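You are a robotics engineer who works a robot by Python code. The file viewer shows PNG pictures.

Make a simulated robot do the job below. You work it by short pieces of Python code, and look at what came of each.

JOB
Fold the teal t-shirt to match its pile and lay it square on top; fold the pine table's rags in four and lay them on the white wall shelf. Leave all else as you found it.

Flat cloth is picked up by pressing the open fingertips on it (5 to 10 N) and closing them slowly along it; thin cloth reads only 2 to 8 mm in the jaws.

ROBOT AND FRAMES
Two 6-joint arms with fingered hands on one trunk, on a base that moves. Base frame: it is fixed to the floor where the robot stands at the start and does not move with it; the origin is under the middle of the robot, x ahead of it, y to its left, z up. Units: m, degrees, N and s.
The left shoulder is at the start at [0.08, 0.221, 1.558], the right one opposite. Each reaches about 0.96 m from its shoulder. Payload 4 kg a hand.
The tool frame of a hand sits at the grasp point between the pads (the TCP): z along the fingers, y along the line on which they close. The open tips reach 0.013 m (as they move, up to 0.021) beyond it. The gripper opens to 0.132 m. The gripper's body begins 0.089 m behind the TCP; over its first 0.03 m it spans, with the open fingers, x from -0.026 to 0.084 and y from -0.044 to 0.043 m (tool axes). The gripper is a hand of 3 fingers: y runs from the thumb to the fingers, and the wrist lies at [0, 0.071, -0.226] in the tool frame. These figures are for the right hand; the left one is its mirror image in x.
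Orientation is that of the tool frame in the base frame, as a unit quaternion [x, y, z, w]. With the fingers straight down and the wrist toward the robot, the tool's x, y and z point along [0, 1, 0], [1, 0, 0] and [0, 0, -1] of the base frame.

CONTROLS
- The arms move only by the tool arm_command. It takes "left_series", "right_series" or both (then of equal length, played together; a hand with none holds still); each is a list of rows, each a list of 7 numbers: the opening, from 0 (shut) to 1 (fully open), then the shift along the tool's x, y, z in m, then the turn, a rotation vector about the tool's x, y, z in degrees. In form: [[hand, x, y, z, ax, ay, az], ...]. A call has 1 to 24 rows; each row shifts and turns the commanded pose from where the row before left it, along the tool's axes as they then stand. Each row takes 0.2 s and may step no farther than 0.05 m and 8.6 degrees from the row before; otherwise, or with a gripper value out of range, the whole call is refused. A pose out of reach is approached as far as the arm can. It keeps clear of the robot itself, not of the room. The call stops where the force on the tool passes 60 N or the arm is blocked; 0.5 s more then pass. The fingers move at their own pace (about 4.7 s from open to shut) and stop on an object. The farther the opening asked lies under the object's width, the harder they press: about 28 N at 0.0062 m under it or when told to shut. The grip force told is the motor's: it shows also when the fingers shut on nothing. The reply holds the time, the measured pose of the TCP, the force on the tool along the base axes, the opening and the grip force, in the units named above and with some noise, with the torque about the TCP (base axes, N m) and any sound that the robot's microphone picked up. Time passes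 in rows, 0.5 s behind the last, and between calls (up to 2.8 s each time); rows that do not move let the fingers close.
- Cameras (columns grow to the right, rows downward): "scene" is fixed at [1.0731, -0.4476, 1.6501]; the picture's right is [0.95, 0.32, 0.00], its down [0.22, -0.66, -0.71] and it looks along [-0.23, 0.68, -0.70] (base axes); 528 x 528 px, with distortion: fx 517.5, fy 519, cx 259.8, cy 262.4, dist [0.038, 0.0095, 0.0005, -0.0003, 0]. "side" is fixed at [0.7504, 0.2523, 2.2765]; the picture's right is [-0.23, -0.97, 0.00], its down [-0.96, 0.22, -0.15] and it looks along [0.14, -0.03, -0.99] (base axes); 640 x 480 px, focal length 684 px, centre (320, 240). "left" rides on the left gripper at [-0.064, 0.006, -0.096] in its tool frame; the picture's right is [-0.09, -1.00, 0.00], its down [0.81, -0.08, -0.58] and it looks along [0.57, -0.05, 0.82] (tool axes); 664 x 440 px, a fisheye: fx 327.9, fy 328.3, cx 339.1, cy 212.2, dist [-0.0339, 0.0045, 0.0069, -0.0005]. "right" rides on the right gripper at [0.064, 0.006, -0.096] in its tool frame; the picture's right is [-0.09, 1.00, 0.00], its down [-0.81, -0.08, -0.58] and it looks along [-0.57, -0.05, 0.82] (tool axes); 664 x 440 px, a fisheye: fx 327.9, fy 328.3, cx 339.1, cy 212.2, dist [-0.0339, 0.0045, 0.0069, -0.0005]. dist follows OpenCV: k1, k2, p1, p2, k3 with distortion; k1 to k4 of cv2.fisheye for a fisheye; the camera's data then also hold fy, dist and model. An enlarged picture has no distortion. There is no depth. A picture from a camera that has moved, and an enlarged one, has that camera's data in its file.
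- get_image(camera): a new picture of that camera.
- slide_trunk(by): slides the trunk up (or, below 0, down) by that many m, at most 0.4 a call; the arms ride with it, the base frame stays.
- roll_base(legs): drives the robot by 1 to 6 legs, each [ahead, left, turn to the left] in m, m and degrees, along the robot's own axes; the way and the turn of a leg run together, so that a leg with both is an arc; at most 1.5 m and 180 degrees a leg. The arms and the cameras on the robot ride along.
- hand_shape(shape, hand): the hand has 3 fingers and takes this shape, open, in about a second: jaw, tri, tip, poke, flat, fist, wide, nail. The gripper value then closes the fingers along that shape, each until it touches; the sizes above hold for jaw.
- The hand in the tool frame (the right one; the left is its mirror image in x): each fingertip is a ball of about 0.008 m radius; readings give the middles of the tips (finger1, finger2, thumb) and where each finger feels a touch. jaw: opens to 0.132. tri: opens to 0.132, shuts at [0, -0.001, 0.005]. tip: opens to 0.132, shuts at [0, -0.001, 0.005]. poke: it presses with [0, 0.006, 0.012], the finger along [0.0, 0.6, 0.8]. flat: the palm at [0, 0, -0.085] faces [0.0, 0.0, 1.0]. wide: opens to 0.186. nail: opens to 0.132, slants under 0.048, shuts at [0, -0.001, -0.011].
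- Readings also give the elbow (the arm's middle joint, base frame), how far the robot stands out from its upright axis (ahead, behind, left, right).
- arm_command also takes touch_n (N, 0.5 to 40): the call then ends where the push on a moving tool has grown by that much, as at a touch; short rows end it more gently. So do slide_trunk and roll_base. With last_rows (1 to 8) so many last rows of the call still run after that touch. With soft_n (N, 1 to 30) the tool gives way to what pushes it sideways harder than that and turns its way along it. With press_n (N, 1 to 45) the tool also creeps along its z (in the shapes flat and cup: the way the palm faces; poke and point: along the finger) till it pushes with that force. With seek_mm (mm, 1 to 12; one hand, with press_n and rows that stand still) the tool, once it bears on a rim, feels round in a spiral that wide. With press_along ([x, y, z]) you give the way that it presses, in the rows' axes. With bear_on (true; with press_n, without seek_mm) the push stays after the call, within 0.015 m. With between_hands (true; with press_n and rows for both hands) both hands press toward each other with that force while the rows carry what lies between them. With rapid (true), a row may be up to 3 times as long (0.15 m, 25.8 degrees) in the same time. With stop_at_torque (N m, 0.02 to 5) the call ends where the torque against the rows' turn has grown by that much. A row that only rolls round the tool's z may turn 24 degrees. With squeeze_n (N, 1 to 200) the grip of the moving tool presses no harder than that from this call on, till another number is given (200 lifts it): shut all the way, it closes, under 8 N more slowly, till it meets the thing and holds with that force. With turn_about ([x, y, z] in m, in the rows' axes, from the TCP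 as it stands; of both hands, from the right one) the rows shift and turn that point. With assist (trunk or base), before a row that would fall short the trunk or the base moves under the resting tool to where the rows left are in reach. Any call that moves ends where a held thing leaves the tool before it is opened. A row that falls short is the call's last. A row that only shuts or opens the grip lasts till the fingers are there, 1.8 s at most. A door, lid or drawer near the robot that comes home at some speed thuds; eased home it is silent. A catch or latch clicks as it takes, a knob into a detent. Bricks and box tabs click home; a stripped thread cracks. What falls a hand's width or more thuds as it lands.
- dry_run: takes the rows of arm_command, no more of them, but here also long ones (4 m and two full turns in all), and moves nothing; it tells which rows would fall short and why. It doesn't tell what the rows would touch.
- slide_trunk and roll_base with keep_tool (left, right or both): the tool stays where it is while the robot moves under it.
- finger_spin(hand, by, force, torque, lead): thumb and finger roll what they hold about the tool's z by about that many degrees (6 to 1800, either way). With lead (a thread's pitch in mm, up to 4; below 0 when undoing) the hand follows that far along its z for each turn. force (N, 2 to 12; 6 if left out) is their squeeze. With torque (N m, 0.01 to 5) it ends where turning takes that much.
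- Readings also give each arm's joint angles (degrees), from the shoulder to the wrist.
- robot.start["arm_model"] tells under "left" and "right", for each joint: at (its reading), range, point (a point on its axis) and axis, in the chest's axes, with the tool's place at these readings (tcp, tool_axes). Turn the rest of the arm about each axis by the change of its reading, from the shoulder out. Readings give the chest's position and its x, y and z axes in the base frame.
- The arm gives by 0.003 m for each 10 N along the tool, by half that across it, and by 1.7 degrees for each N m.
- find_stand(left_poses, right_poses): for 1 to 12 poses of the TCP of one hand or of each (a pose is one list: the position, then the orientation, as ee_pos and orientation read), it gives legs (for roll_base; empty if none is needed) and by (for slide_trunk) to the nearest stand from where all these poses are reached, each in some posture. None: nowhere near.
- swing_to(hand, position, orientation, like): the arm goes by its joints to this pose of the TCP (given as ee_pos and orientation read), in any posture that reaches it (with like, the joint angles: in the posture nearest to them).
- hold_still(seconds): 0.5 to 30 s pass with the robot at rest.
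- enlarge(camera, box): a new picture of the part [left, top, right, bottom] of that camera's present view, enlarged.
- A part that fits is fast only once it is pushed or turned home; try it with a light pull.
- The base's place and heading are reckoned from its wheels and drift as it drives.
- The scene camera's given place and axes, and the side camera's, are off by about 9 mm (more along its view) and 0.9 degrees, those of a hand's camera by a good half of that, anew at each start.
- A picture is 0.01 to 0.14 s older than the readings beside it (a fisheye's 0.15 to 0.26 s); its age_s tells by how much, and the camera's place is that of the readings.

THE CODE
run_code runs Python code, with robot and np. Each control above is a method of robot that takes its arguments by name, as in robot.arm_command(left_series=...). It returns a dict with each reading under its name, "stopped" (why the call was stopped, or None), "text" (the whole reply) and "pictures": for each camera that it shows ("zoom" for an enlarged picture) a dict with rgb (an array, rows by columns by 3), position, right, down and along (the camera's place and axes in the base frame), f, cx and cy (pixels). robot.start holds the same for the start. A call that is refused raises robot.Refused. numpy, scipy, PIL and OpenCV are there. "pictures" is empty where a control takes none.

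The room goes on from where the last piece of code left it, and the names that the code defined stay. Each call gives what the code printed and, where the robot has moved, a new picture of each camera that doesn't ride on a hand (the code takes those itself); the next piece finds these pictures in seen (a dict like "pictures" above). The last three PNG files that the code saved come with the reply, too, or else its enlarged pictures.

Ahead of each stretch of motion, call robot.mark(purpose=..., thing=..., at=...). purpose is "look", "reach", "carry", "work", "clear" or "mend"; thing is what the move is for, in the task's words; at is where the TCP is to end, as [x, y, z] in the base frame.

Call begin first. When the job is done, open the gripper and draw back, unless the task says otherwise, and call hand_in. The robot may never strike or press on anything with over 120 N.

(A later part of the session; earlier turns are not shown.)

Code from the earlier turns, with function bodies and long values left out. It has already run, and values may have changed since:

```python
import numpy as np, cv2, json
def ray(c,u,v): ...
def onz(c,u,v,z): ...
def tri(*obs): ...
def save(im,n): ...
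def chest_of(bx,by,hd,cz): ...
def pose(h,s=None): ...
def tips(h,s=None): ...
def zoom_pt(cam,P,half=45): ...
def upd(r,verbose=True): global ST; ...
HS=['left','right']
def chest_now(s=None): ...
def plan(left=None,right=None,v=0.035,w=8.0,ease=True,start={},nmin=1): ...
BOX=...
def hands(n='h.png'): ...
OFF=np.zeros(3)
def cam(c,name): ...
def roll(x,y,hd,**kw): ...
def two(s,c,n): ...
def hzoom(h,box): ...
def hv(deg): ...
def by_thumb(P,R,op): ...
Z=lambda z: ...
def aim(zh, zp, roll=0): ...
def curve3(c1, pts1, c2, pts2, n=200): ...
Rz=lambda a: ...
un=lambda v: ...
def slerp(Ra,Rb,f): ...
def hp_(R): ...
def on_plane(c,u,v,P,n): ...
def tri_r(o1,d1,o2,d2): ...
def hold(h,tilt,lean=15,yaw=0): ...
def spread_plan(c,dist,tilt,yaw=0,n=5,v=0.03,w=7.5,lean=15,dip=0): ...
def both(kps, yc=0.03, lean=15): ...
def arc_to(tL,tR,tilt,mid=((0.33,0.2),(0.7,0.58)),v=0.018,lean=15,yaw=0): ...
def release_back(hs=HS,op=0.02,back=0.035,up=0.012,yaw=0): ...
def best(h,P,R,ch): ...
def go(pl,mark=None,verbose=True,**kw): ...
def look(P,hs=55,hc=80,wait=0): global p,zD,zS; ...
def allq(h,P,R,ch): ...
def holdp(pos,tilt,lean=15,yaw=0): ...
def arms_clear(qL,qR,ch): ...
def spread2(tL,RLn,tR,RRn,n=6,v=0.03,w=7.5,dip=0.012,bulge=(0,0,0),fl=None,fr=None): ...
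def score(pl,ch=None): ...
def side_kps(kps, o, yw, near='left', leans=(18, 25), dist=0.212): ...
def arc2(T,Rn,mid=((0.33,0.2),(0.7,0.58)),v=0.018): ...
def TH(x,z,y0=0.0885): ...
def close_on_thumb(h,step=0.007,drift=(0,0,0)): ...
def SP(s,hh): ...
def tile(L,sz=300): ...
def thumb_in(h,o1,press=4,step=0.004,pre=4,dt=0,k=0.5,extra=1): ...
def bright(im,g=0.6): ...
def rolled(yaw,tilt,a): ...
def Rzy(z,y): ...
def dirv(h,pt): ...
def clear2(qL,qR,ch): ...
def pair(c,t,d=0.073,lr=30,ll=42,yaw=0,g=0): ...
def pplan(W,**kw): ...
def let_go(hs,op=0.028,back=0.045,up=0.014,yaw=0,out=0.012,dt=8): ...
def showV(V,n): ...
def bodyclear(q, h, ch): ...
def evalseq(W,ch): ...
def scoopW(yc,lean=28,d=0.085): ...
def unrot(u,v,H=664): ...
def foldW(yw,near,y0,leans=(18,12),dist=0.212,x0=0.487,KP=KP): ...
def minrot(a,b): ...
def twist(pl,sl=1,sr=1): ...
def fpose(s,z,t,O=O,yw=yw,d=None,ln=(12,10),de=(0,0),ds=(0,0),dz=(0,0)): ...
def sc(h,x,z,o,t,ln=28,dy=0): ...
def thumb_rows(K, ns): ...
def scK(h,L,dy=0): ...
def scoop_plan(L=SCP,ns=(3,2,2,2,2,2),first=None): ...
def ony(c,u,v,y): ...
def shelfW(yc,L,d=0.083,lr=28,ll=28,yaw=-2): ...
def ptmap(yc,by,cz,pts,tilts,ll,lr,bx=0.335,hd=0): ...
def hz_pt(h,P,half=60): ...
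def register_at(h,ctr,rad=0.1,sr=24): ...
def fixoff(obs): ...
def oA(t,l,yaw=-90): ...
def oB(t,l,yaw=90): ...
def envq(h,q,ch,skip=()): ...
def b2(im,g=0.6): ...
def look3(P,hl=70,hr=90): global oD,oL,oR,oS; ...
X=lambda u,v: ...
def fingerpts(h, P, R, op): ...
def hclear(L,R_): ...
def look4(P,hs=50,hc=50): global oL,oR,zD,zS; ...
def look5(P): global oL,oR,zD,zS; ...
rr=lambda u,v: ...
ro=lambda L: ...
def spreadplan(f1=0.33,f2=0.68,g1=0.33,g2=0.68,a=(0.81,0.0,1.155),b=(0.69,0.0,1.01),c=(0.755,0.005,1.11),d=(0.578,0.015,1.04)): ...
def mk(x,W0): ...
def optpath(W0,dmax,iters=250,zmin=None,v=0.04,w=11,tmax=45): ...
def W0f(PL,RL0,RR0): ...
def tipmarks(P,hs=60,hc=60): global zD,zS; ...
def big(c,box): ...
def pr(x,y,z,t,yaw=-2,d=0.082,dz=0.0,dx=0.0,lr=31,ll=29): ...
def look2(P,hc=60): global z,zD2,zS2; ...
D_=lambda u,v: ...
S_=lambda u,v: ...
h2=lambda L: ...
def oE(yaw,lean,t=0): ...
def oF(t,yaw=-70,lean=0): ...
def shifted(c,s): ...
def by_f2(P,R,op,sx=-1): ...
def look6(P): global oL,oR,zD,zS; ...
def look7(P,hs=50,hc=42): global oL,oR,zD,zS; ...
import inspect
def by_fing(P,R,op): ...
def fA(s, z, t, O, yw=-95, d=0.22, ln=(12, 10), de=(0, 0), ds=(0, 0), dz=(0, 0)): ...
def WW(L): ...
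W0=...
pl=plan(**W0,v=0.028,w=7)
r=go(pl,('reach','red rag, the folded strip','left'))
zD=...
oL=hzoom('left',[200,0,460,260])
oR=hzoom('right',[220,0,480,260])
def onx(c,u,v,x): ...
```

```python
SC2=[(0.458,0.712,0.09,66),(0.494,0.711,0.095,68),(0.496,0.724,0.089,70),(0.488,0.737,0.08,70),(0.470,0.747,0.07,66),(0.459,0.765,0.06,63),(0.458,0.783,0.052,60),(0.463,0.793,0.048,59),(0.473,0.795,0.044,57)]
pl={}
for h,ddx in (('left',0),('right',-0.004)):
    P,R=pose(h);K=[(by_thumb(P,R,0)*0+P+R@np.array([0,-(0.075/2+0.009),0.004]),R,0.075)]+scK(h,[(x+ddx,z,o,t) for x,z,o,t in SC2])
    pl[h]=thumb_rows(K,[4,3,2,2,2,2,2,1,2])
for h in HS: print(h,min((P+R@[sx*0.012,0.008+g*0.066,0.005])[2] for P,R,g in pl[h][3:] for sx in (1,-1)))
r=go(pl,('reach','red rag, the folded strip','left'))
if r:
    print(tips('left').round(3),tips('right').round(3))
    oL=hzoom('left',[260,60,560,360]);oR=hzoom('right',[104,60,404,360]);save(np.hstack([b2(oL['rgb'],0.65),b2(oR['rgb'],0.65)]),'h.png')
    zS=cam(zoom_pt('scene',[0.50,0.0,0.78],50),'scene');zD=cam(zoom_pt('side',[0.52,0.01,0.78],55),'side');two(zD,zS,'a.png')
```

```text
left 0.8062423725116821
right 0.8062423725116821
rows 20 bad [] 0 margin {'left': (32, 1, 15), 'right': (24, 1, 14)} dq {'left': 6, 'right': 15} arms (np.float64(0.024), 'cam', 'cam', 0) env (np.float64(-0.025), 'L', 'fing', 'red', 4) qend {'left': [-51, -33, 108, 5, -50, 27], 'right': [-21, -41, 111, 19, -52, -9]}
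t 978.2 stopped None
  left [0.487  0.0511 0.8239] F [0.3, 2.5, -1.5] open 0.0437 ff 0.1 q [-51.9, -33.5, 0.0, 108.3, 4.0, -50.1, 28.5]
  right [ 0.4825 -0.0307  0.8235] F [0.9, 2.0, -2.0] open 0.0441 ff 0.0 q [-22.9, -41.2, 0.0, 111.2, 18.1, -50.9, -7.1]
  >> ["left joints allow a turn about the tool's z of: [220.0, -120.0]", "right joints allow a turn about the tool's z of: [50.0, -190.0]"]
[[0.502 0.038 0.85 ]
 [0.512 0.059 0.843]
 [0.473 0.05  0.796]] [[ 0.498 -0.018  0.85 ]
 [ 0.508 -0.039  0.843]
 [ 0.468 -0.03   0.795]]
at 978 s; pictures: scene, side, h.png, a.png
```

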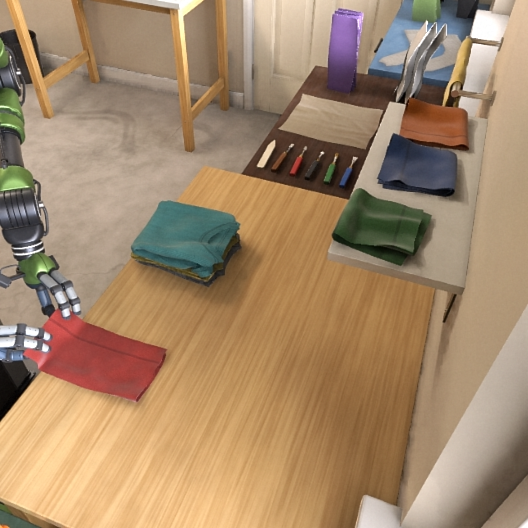

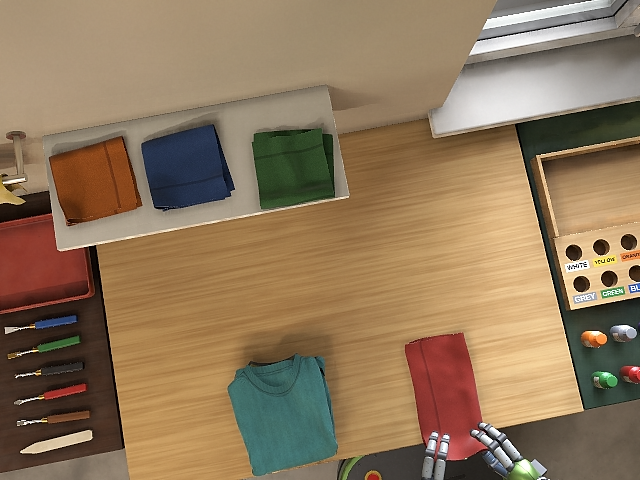

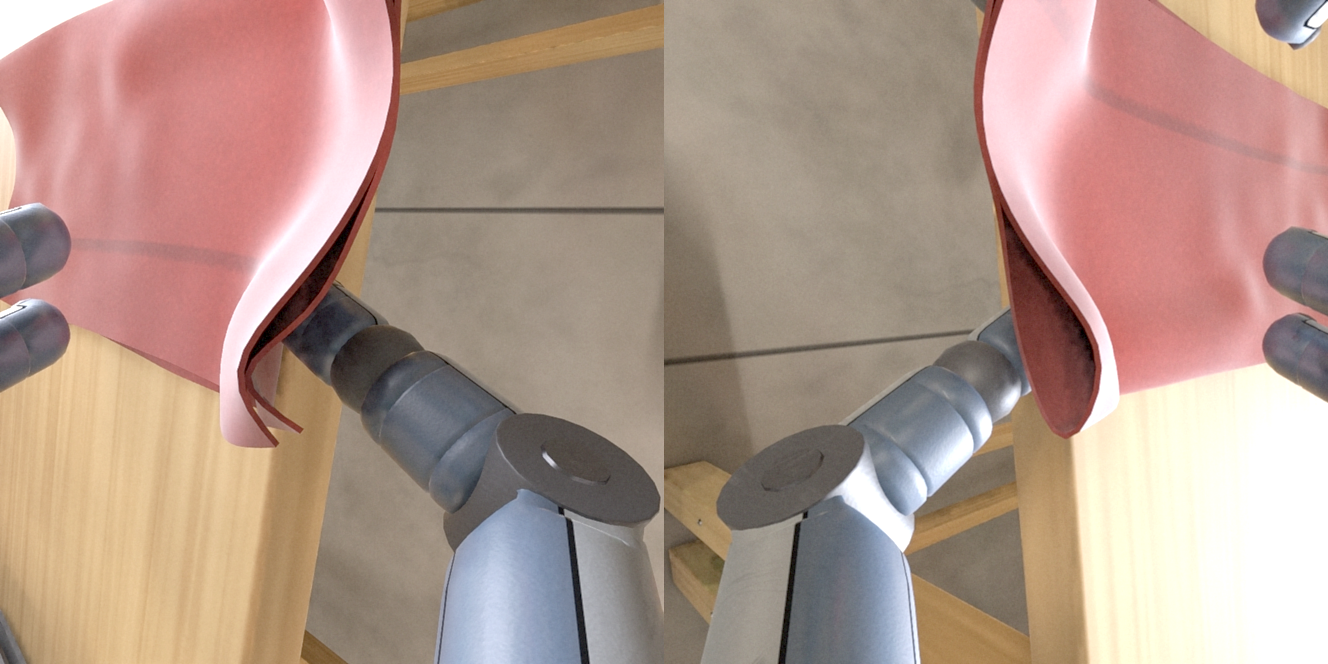

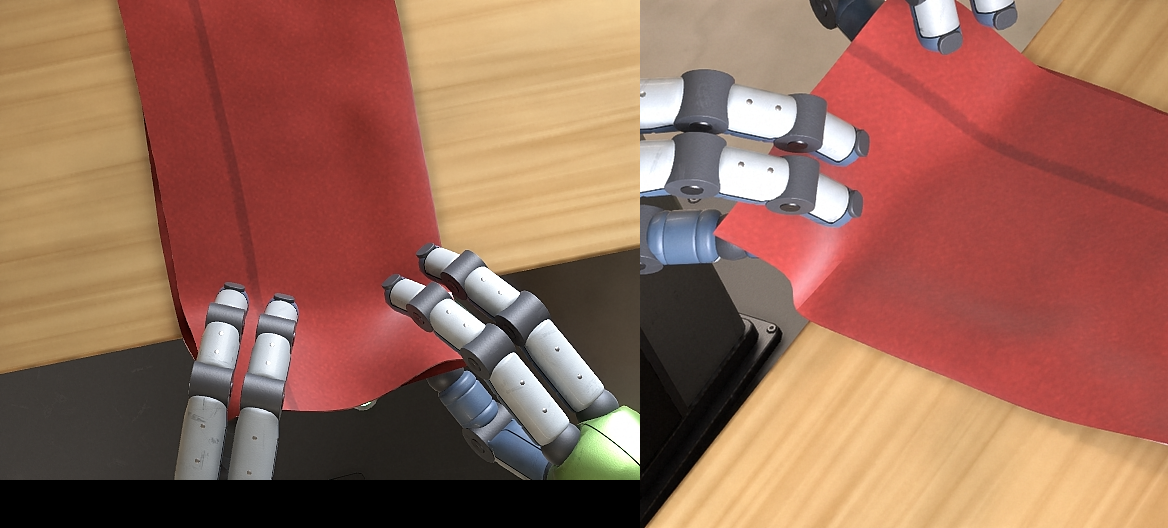

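```python
print([onz(zD,u,v,0.805).round(4) for u,v in ((235,415),(300,411),(380,400),(462,365))])
pl=close_on_thumb('left',step=0.0055,drift=(0,0,0.003));pl.update(close_on_thumb('right',step=0.0055,drift=(0.002,0,0.003)))
print({h:len(pl[h]) for h in pl})
r=go(pl,('reach','red rag, grip the folded strip','left'))
print(r['left_fingertips'],r['right_fingertips'])
oL=hzoom('left',[240,90,500,350]);oR=hzoom('right',[164,90,424,350]);save(np.hstack([b2(oL['rgb'],0.8),b2(oR['rgb'],0.8)]),'h.png')
zS=cam(zoom_pt('scene',[0.50,0.0,0.78],50),'scene');zD=cam(zoom_pt('side',[0.52,0.01,0.78],55),'side');two(zD,zS,'a.png')
```

```text
[array([0.4529, 0.0645, 0.805 ]), array([0.4479, 0.034 , 0.805 ]), array([ 0.4444, -0.0043,  0.805 ]), array([ 0.4514, -0.0463,  0.805 ])]
{'left': 10, 'right': 10}
rows 10 bad [] 0 margin {'left': (33, 1, 0), 'right': (25, 1, 0)} dq {'left': 1, 'right': 1} arms (np.float64(0.025), 'cam', 'cam', 0) env (np.float64(-0.012), 'L', 'fing', 'red', 4) qend {'left': [-55, -33, 105, 3, -47, 32], 'right': [-25, -41, 108, 18, -48, -6]}
t 981.1 stopped None
  left [0.4748 0.0513 0.8089] F [1.1, 2.6, -0.3] open 0.0 ff 28.4 q [-55.8, -33.6, 0.0, 105.6, 2.0, -47.1, 33.3]
  right [ 0.4713 -0.0309  0.8077] F [0.9, 1.8, -2.0] open 0.0 ff 27.9 q [-25.9, -41.4, 0.0, 108.2, 17.7, -47.0, -4.9]
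  >> ["left joints allow a turn about the tool's z of: [220.0, -110.0]", "right joints allow a turn about the tool's z of: [50.0, -190.0]"]
[[-0.0121, 0.0052, 0.0062], [0.012, 0.0069, 0.0073], [-0.0006, -0.0076, 0.0048]] [[0.0124, 0.0054, 0.0059], [-0.0116, 0.0065, 0.0072], [-0.0005, -0.0089, 0.0058]]
at 981 s; pictures: scene, side, h.png, a.png
```

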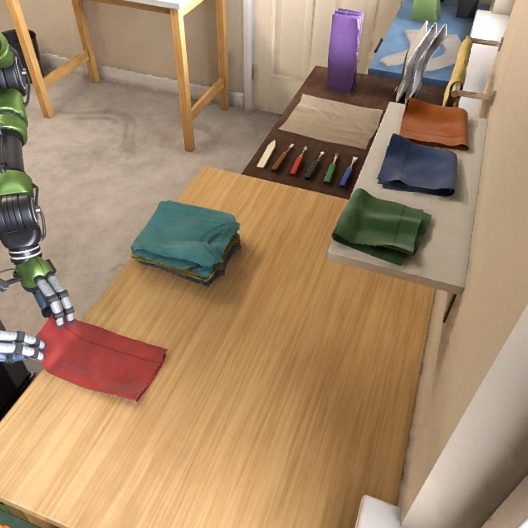

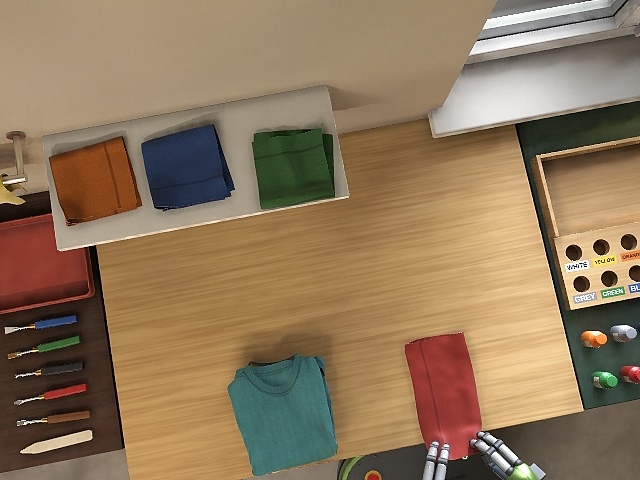

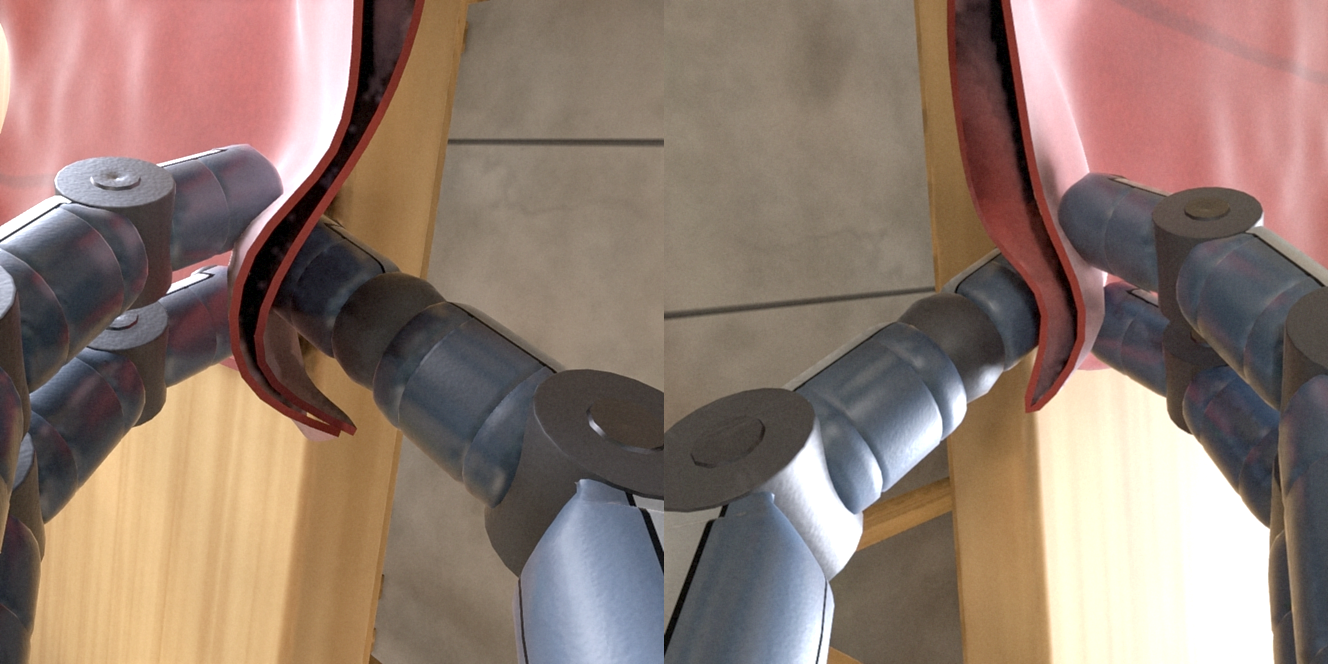

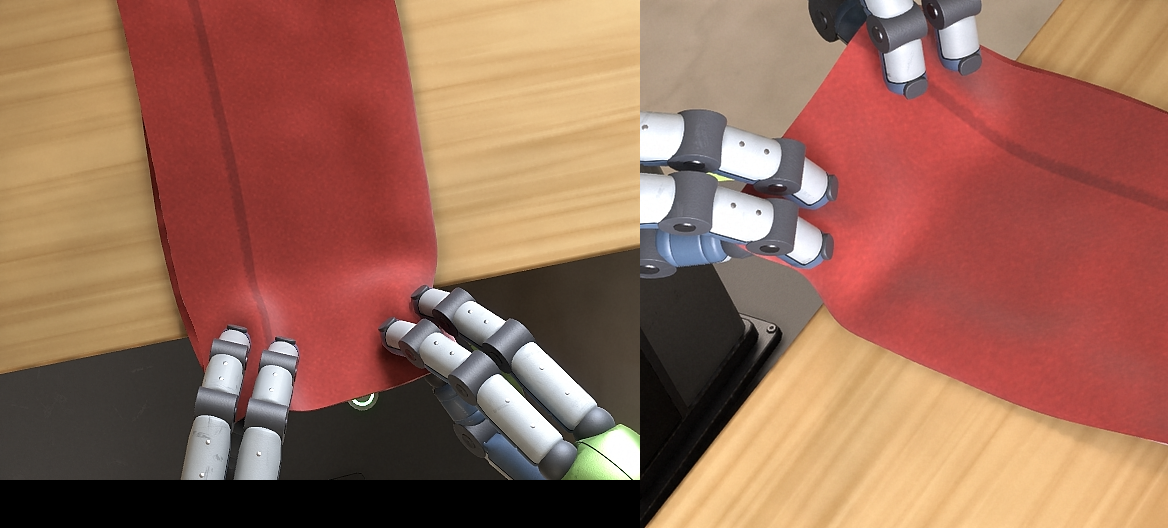

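```python
zS2=cam(zoom_pt('scene',[1.06,0.22,1.10],60),'scene');zD2=cam(zoom_pt('side',[1.06,0.22,1.10],60),'side');save(np.hstack([b2(zS2['rgb'],0.7),np.pad(b2(zD2['rgb'],0.7),((0,48),(0,0),(0,0)))]),'c.png')
for top in (1.30,1.325,1.35):
  SH=[(0.845,1.172,70),(0.885,1.25,78),(0.945,top-0.015,83),(1.0,top,82),(1.04,top-0.004,78),(1.09,1.275,70),(1.12,1.24,65),(1.147,1.21,61),(1.13,1.195,56),(1.09,1.178,50),(1.045,1.145,44)]
  for b in ((0.335,0.20,0,1.58),(0.335,0.22,0,1.58),(0.335,0.18,0,1.58),(0.31,0.2,0,1.58)):
    print(top,b,evalseq(WW([pr(x,0.22,z,t) for x,z,t in SH]),chest_of(*b)))
```

```text
1.3 (0.335, 0.2, 0, 1.58) (10, 0.033, 0.023, 82)
1.3 (0.335, 0.22, 0, 1.58) (11, 0.033, 0.028, 82)
1.3 (0.335, 0.18, 0, 1.58) (9, 0.033, 0.018, 81)
1.3 (0.31, 0.2, 0, 1.58) (13, 0.033, 0.027, 82)
1.325 (0.335, 0.2, 0, 1.58) (10, 0.033, 0.023, 82)
1.325 (0.335, 0.22, 0, 1.58) (11, 0.033, 0.028, 82)
1.325 (0.335, 0.18, 0, 1.58) (9, 0.033, 0.018, 81)
1.325 (0.31, 0.2, 0, 1.58) (13, 0.033, 0.027, 82)
1.35 (0.335, 0.2, 0, 1.58) (10, 0.033, 0.023, 82)
1.35 (0.335, 0.22, 0, 1.58) (11, 0.033, 0.028, 82)
1.35 (0.335, 0.18, 0, 1.58) (9, 0.033, 0.018, 81)
1.35 (0.31, 0.2, 0, 1.58) (13, 0.033, 0.027, 82)
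at 981 s; pictures: c.png
```

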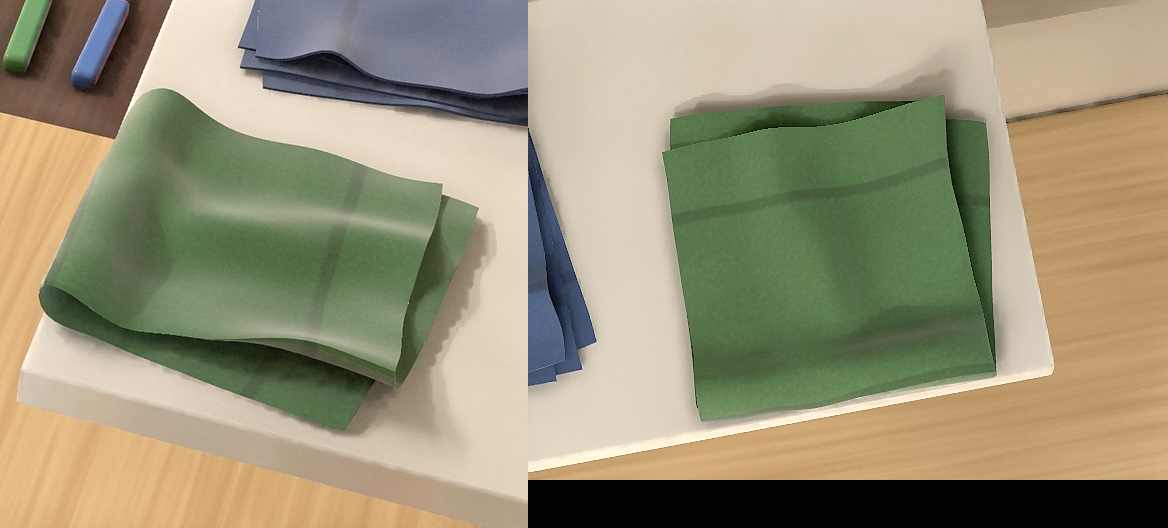

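```python
print(tri((zS2,397,378),(zD2,945-528,96)),tri((zS2,442,184),(zD2,664-528,152)),tri((zS2,478,207),(zD2,671-528,119)),tri((zS2,346,431),(zD2,987-528,123)))
BOX.pop('red',None)
L=[pr(0.485,0.012,0.862,60,yaw=0,lr=29,ll=28),pr(0.535,0.018,0.935,64,yaw=-1,lr=30,ll=29),pr(0.61,0.03,0.998,68,yaw=-2),pr(0.665,0.048,1.035,70),pr(0.70,0.062,1.05,70)]
pl=pplan(L,v=0.024);r=go(pl,('carry','red rag, lift the folded strip','left'))
if r and not r['stopped']:
    robot.mark(purpose='carry',thing='red rag, to the wall shelf',at=(pose('left')[0]+Z(0.13)).round(3).tolist())
    upd(robot.slide_trunk(by=round(1.58-chest_now()[0][2],3)));print(chest_now()[0])
    zS=cam(zoom_pt('scene',[0.70,0.06,1.06],95),'scene');save(b2(zS['rgb'],0.8),'a.png');p=hands('b.png')
```

```text
(array([1.1078, 0.1601, 1.1081]), [0.0015, 0.0015]) (array([1.1122, 0.286 , 1.098 ]), [0.0008, 0.0008]) (array([1.1271, 0.2799, 1.0955]), [0.0008, 0.0008]) (array([1.0958, 0.1435, 1.0938]), [0.0013, 0.0013])
rows 17 bad [] 0 margin {'left': (18, 2, 10), 'right': (16, 2, 10)} dq {'left': 5, 'right': 4} arms (np.float64(0.024), 'cam', 'cam', 0) env (np.float64(0.092), 'L', 'palm', 'table', 0) qend {'left': [-11, -12, 126, 18, -86, -13], 'right': [-16, -13, 127, 14, -83, -5]}
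t 985.2 stopped None
  left [0.7026 0.1012 1.0493] F [0.9, 0.9, -1.2] open 0.0 ff 28.2 q [-11.5, -12.8, 0.0, 127.1, 17.6, -85.5, -12.4]
  right [0.7003 0.0218 1.0503] F [0.3, 4.1, -3.1] open 0.0 ff 28.8 q [-16.6, -13.2, 0.0, 127.3, 14.4, -83.0, -5.3]
  >> ["left joints allow a turn about the tool's z of: [140.0, -180.0]", "right joints allow a turn about the tool's z of: [170.0, -160.0]"]
t 987.8 stopped None
  left [0.7035 0.1015 1.1765] F [1.7, 0.3, -1.3] open 0.0 ff 27.5 q [-11.5, -12.6, 0.0, 127.2, 17.6, -85.8, -12.3]
  right [0.7001 0.0217 1.1775] F [1.2, 4.9, -3.2] open 0.0 ff 27.5 q [-16.6, -13.1, 0.0, 127.6, 14.4, -83.3, -5.2]
[0.1914 0.0491 1.5775]
at 989 s; pictures: scene, side, a.png, b.png
```

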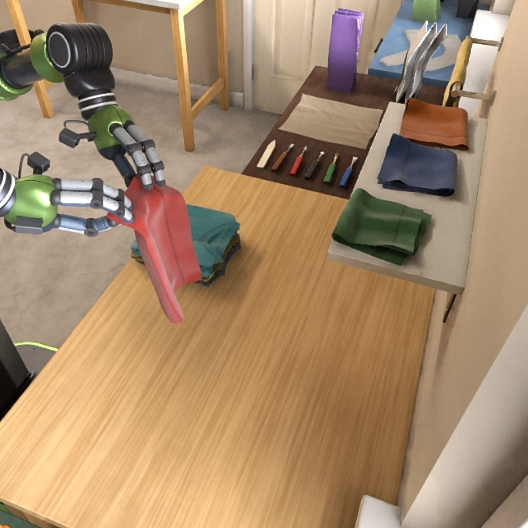

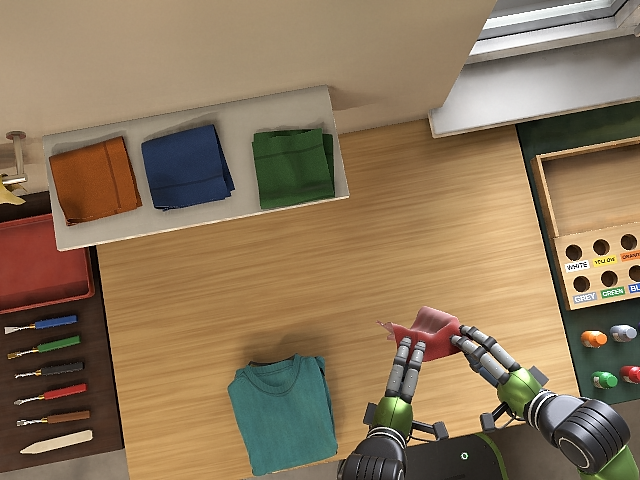

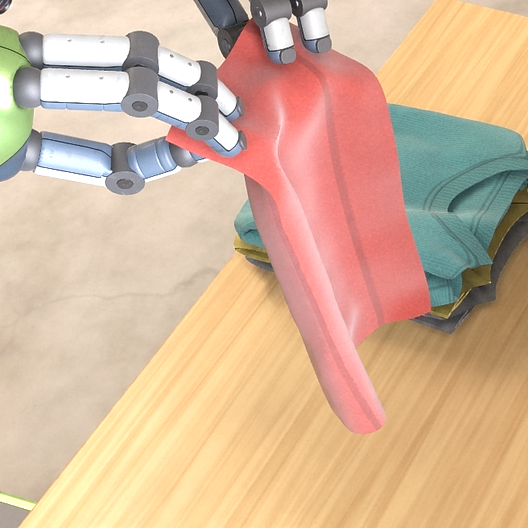

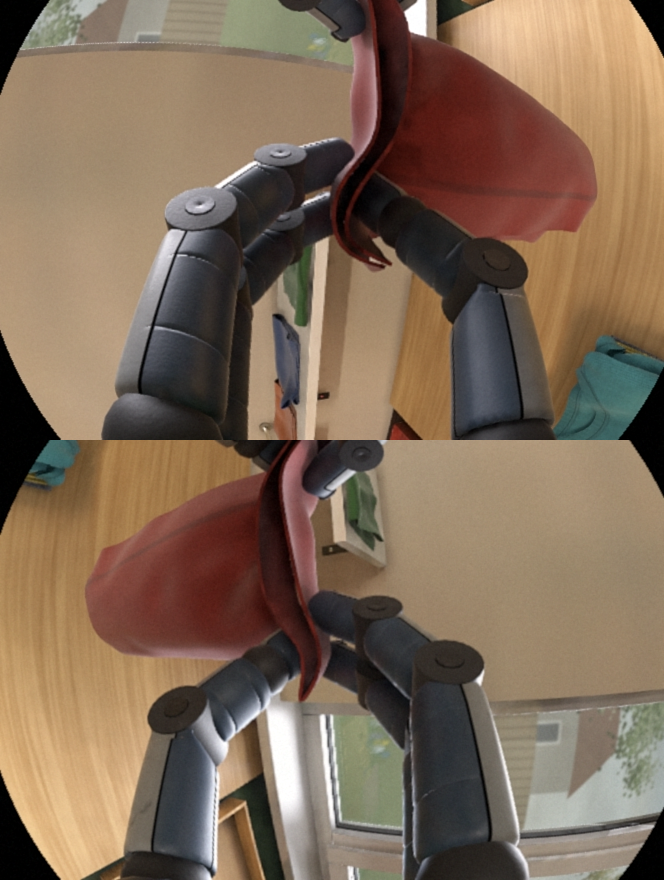

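```python
zD=cam(zoom_pt('side',[0.72,0.06,1.05],60),'side');zS=cam(zoom_pt('scene',[0.71,0.06,1.0],55),'scene');save(np.hstack([np.pad(b2(zD['rgb'],0.9),((0,48),(0,0),(0,0))),zS['rgb']]),'a.png')
oL=hzoom('left',[390,20,630,260]);oR=hzoom('right',[70,0,310,240]);save(np.hstack([b2(oL['rgb'],0.65),b2(oR['rgb'],0.65)]),'h.png')
```

```text
at 989 s; pictures: a.png, h.png
```

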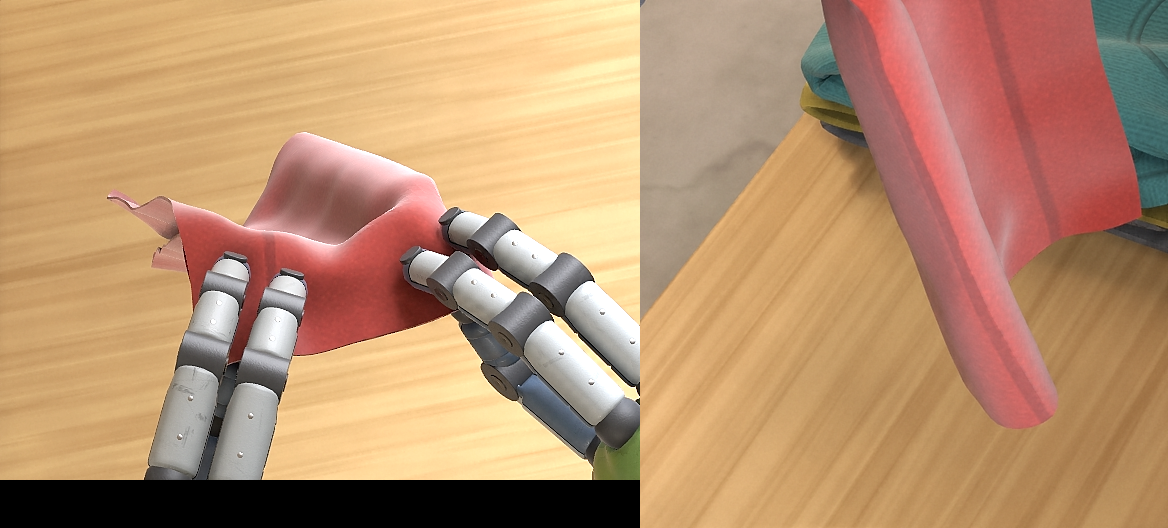

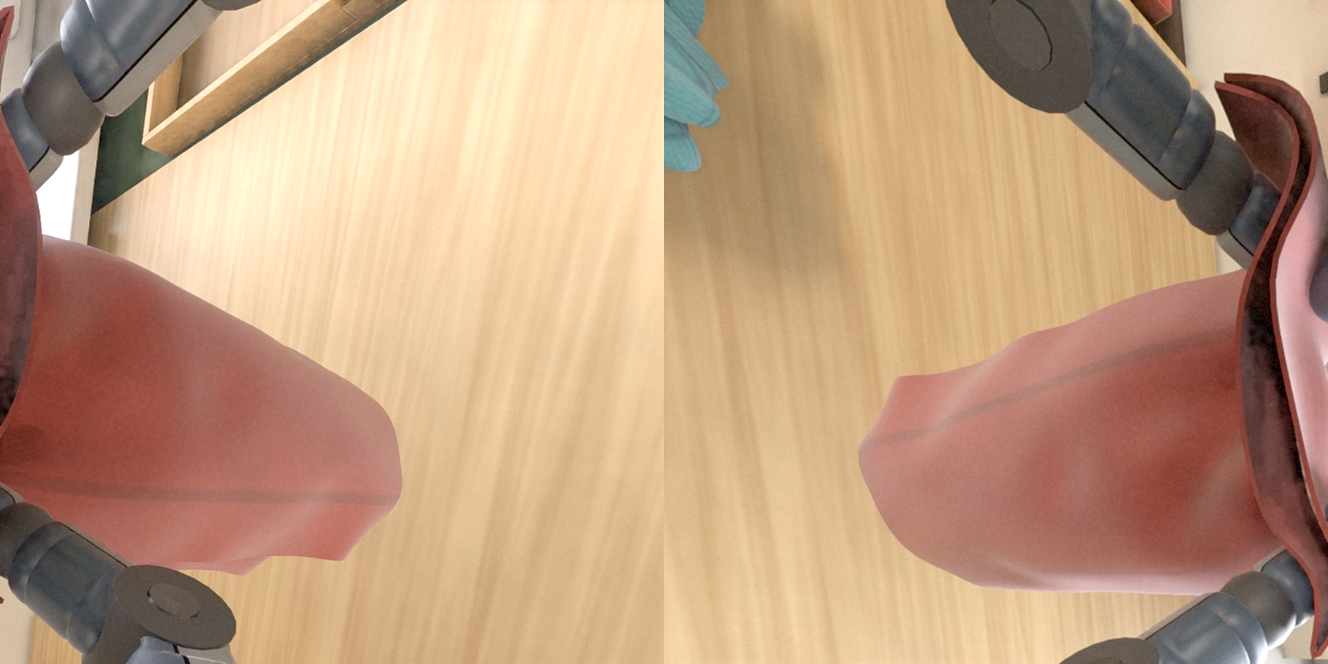

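```python
robot.mark(purpose='carry',thing='red rag, to the wall shelf',at=[0.848,0.262,1.177])
r=roll(0.335,0.21,0)
tipmarks([0.87,0.22,1.15],hs=70,hc=70)
```

```text
t 991.7 stopped None
  left [0.8458 0.2533 1.1775] F [1.6, 1.1, -1.7] open 0.0 ff 27.9 q [-11.5, -12.7, 0.0, 127.4, 17.5, -85.8, -12.3]
  right [0.8423 0.1736 1.1783] F [0.9, 5.1, -3.1] open 0.0 ff 28.0 q [-16.6, -13.1, 0.0, 127.6, 14.4, -83.3, -5.2]
[0.3365, 0.2084, -0.2] []
left [[277.0, 285.0], [229.0, 269.0], [254.0, 289.0]] [[886.0, 155.0], [927.0, 141.0], [896.0, 167.0]]
right [[390.0, 268.0], [427.0, 235.0], [409.0, 263.0]] [[836.0, 217.0], [847.0, 261.0], [833.0, 259.0]]
at 993 s; pictures: scene, side, a.png
```

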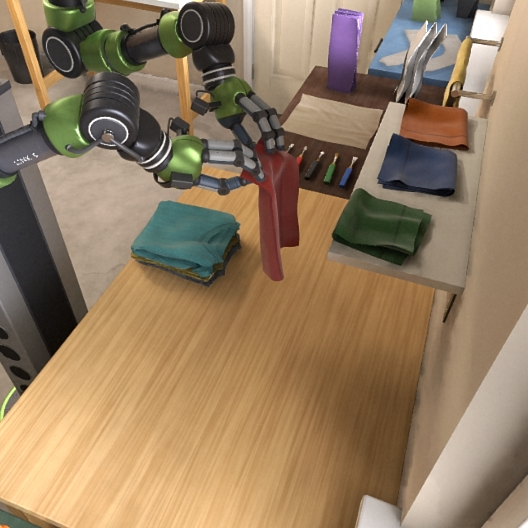

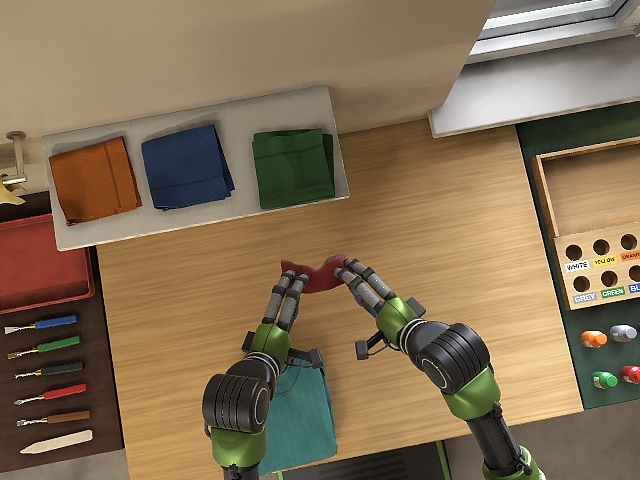

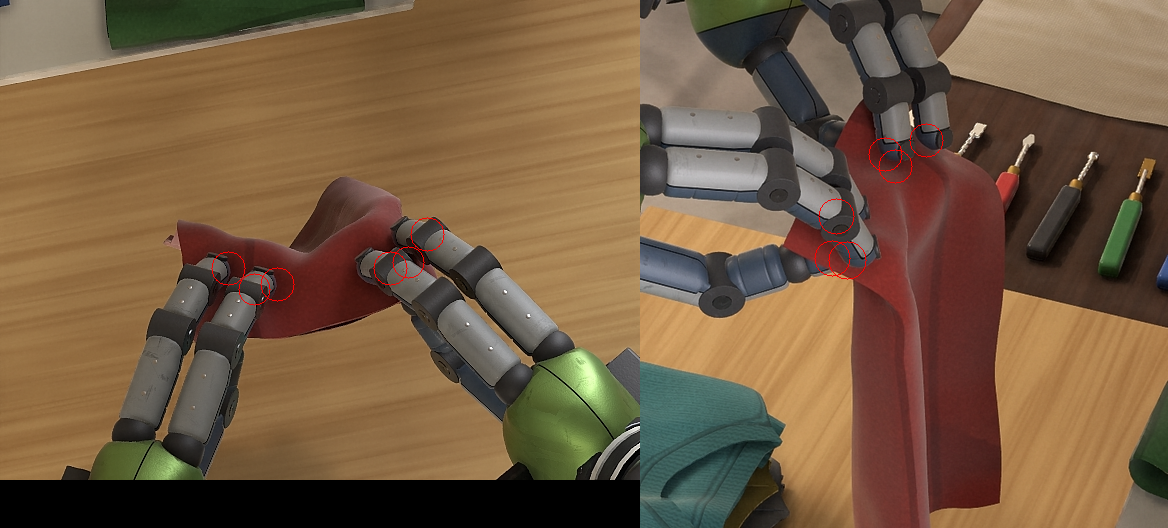

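```python
tl,tr=tips('left'),tips('right')
s=fixoff([(zD,tl[0],258,284),(zD,tl[1],211,269),(zD,tr[0],374,267),(zD,tr[1],411,234),(zS,tl[0],893-640,143),(zS,tl[1],932-640,131),(zS,tr[1],858-640,250)])
OFF[:2]+=s;print(OFF)
zS2=cam(zoom_pt('scene',[1.06,0.22,1.10],60),'scene');zD2=cam(zoom_pt('side',[1.06,0.22,1.10],60),'side');save(np.hstack([b2(zS2['rgb'],0.7),np.pad(b2(zD2['rgb'],0.7),((0,48),(0,0),(0,0)))]),'c.png')
oL=hz_pt('left',[1.03,0.22,1.10],110);oR=hz_pt('right',[1.03,0.22,1.10],110);save(np.hstack([b2(oL['rgb'],0.65),b2(oR['rgb'],0.65)]),'h.png')
```

```text
shift [-0.0015 -0.008 ] res [ 0.0007  0.0007  0.0001  0.0001  0.0001  0.      0.0008 -0.0007  0.0001  0.0004 -0.0005  0.0001 -0.0009  0.0004  0.001  -0.0015 -0.0002  0.0003  0.0003
  0.0002  0.0001]
[-0.0061 -0.0078  0.    ]
at 995 s; pictures: c.png, h.png
```

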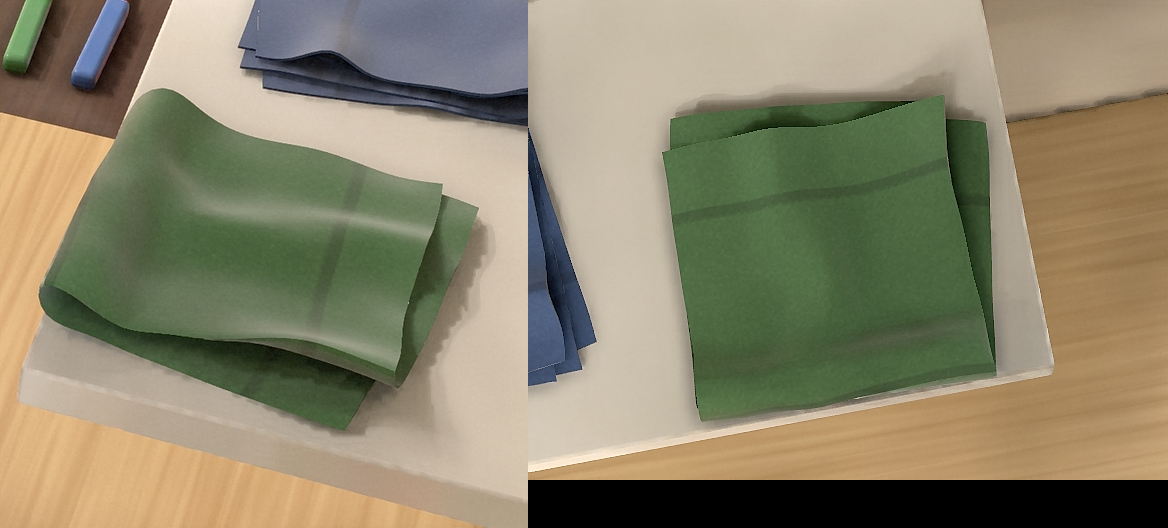

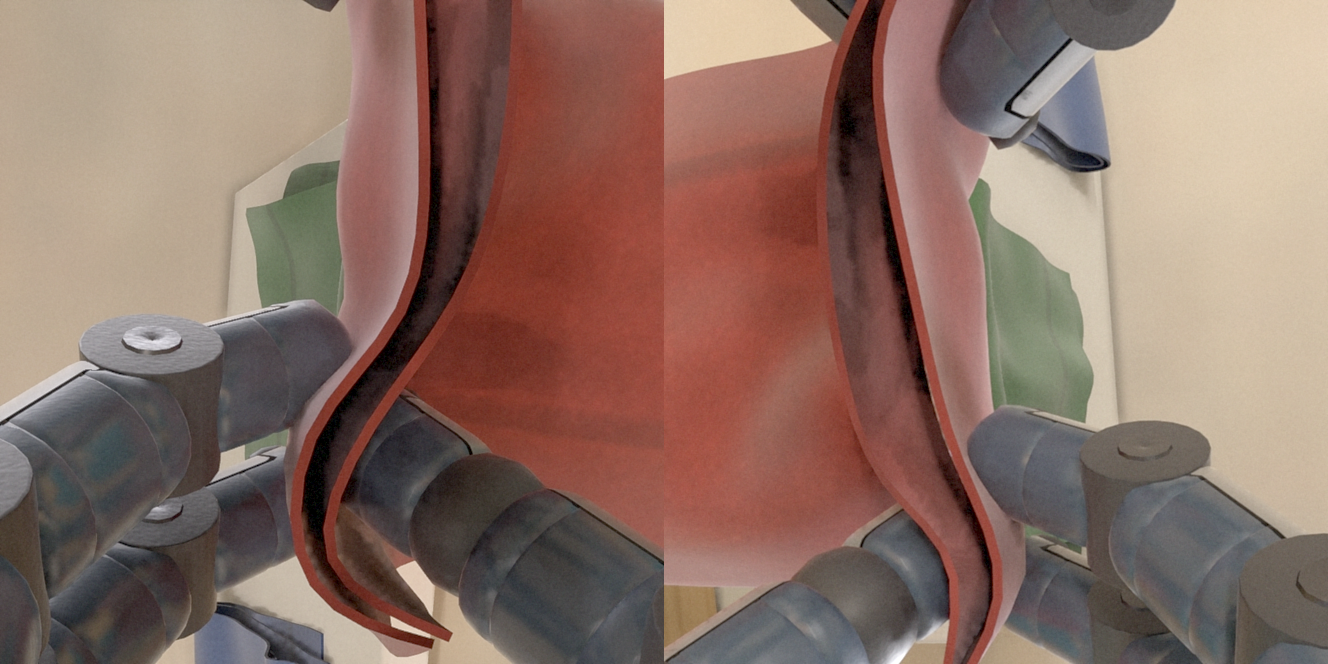

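```python
G=[onz(zD2,u-528,v,z).round(4) for u,v,z in ((700,421,1.102),(995,374,1.102),(945,96,1.108),(664,152,1.098),(987,123,1.093),(671,119,1.095))];print(G,'shelf corner',onz(zD2,1053-528,374,1.09).round(4))
yc=0.215;DD=0.0805
BOX['shelf']=([0.984,0.118,1.07],[1.25,0.66,1.091]);BOX['wall']=([1.19,-1,0],[2,2,3]);BOX['green']=([0.985,0.135,1.09],[1.125,0.285,1.115])
L=[pr(x,yc,z,t,d=DD) for x,z,t in ((0.875,1.245,77),(0.925,1.29,82),(0.99,1.304,81),(1.055,1.306,76))]
pl=pplan(L,v=0.02);r=go(pl,('carry','red rag, onto the green one on the wall shelf','left'))
if r:
    look2([1.03,0.215,1.14],hc=70)
    oL=hz_pt('left',[1.02,0.215,1.13],100);oR=hz_pt('right',[1.02,0.215,1.13],100);save(np.hstack([b2(oL['rgb'],0.65),b2(oR['rgb'],0.65)]),'h.png')
```

```text
[array([0.9874, 0.2872, 1.102 ]), array([0.9797, 0.1577, 1.102 ]), array([1.1048, 0.1519, 1.108 ]), array([1.1099, 0.2778, 1.098 ]), array([1.0932, 0.1352, 1.093 ]), array([1.1249, 0.2718, 1.095 ])] shelf corner [0.9766 0.1319 1.09  ]
rows 16 bad [] 0 margin {'left': (17, 2, 3), 'right': (17, 2, 2)} dq {'left': 4, 'right': 4} arms (np.float64(0.031), 'cam', 'cam', 0) env (np.float64(0.113), 'L', 'fing', 'wall', 15) qend {'left': [-7, 23, 103, 19, -93, -14], 'right': [-10, 23, 104, 17, -92, -10]}
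t 998.9 stopped None
  left [1.0578 0.256  1.3062] F [0.8, 0.1, -1.8] open 0.0 ff 28.0 q [-6.6, 22.4, 0.0, 105.1, 19.4, -93.3, -14.1]
  right [1.0544 0.1765 1.3065] F [0.9, 5.8, -3.5] open 0.0 ff 27.9 q [-10.0, 22.0, 0.0, 105.5, 16.8, -91.9, -10.5]
  >> ["left joints allow a turn about the tool's z of: [150.0, -200.0]", "right joints allow a turn about the tool's z of: [190.0, -150.0]"]
at 999 s; pictures: scene, side, c.png, h.png
```

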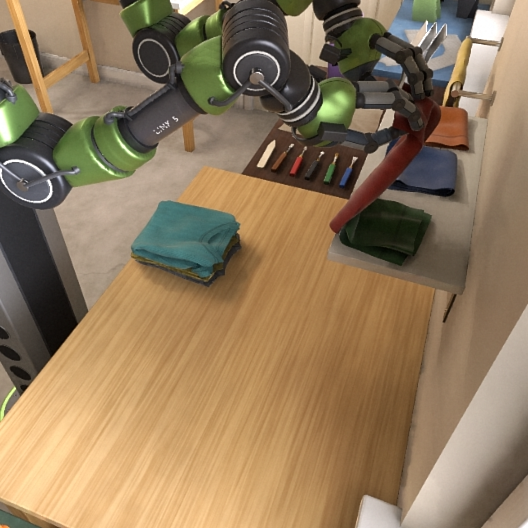

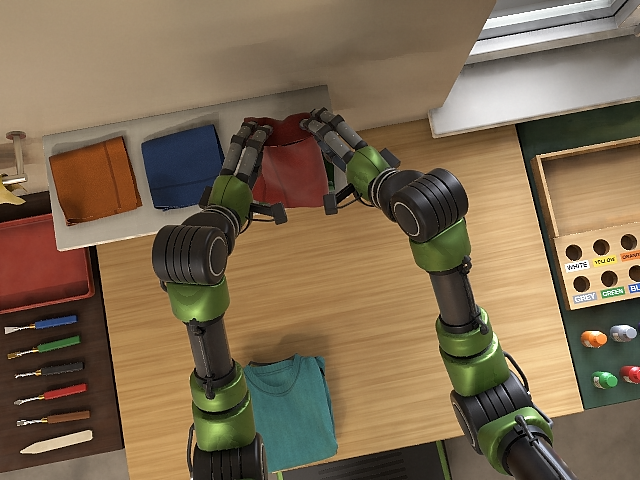

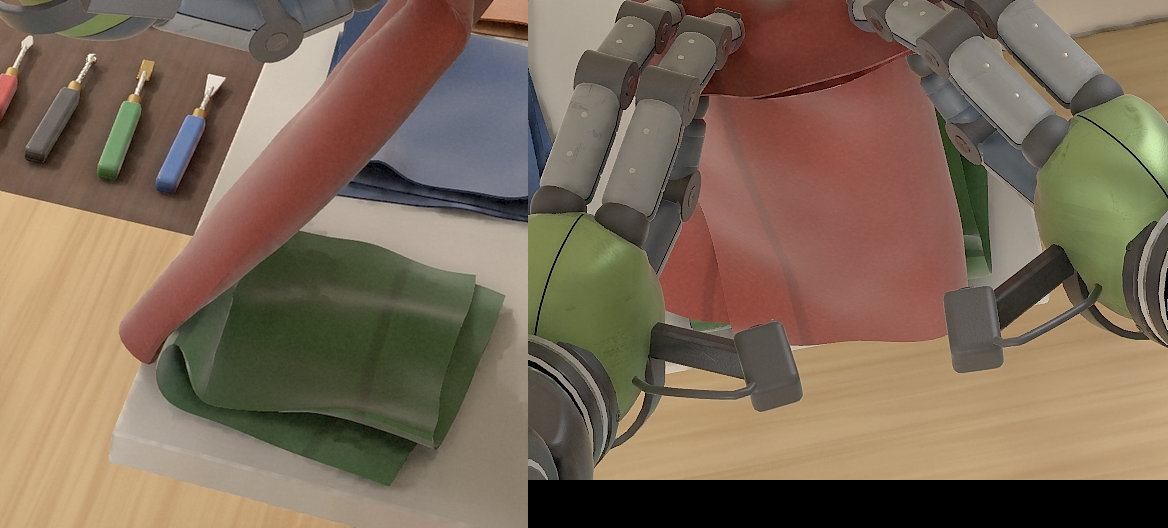

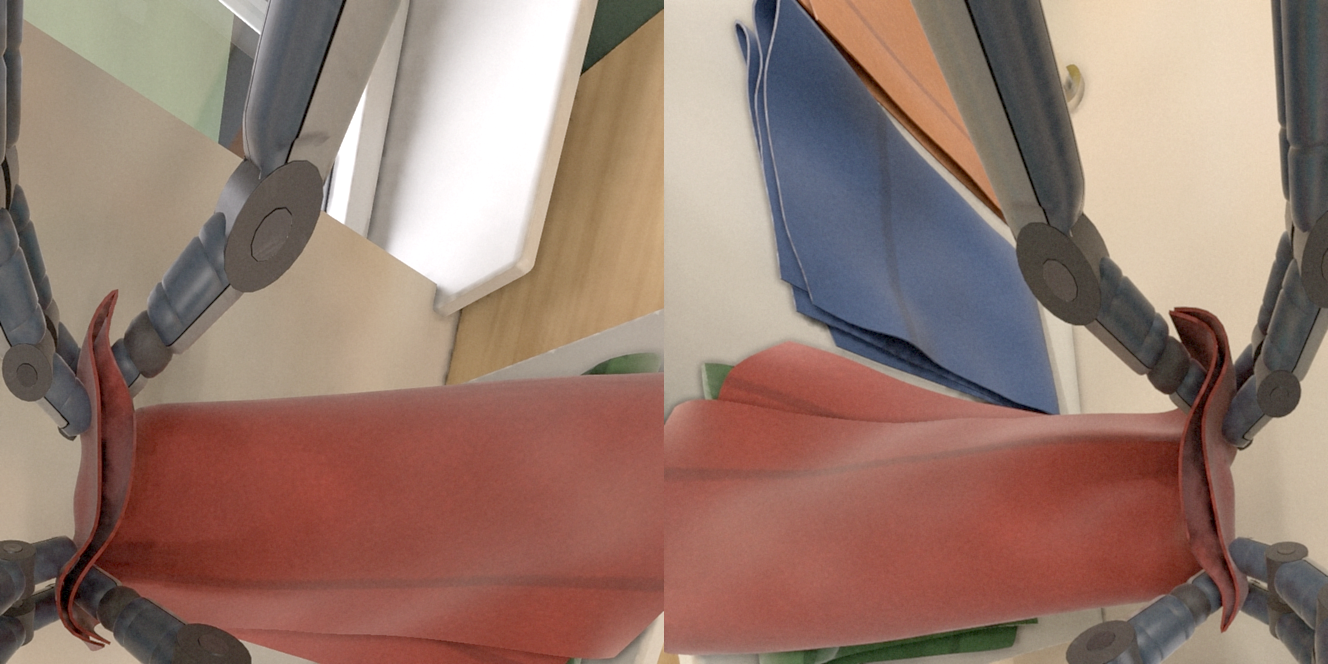

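```python
oL=hzoom('left',[444,40,664,300]);oR=hzoom('right',[0,0,220,260]);save(np.hstack([b2(oL['rgb'],0.7),b2(oR['rgb'],0.7)]),'h.png')
zS2=cam(zoom_pt('scene',[1.02,0.215,1.12],42),'scene');zD2=cam(zoom_pt('side',[1.0,0.22,1.11],45),'side');save(np.hstack([b2(zS2['rgb'],0.6),np.pad(b2(zD2['rgb'],0.7),((0,48),(0,0),(0,0)))]),'c.png')
p=hands('b.png')
```

```text
at 999 s; pictures: h.png, c.png, b.png
```

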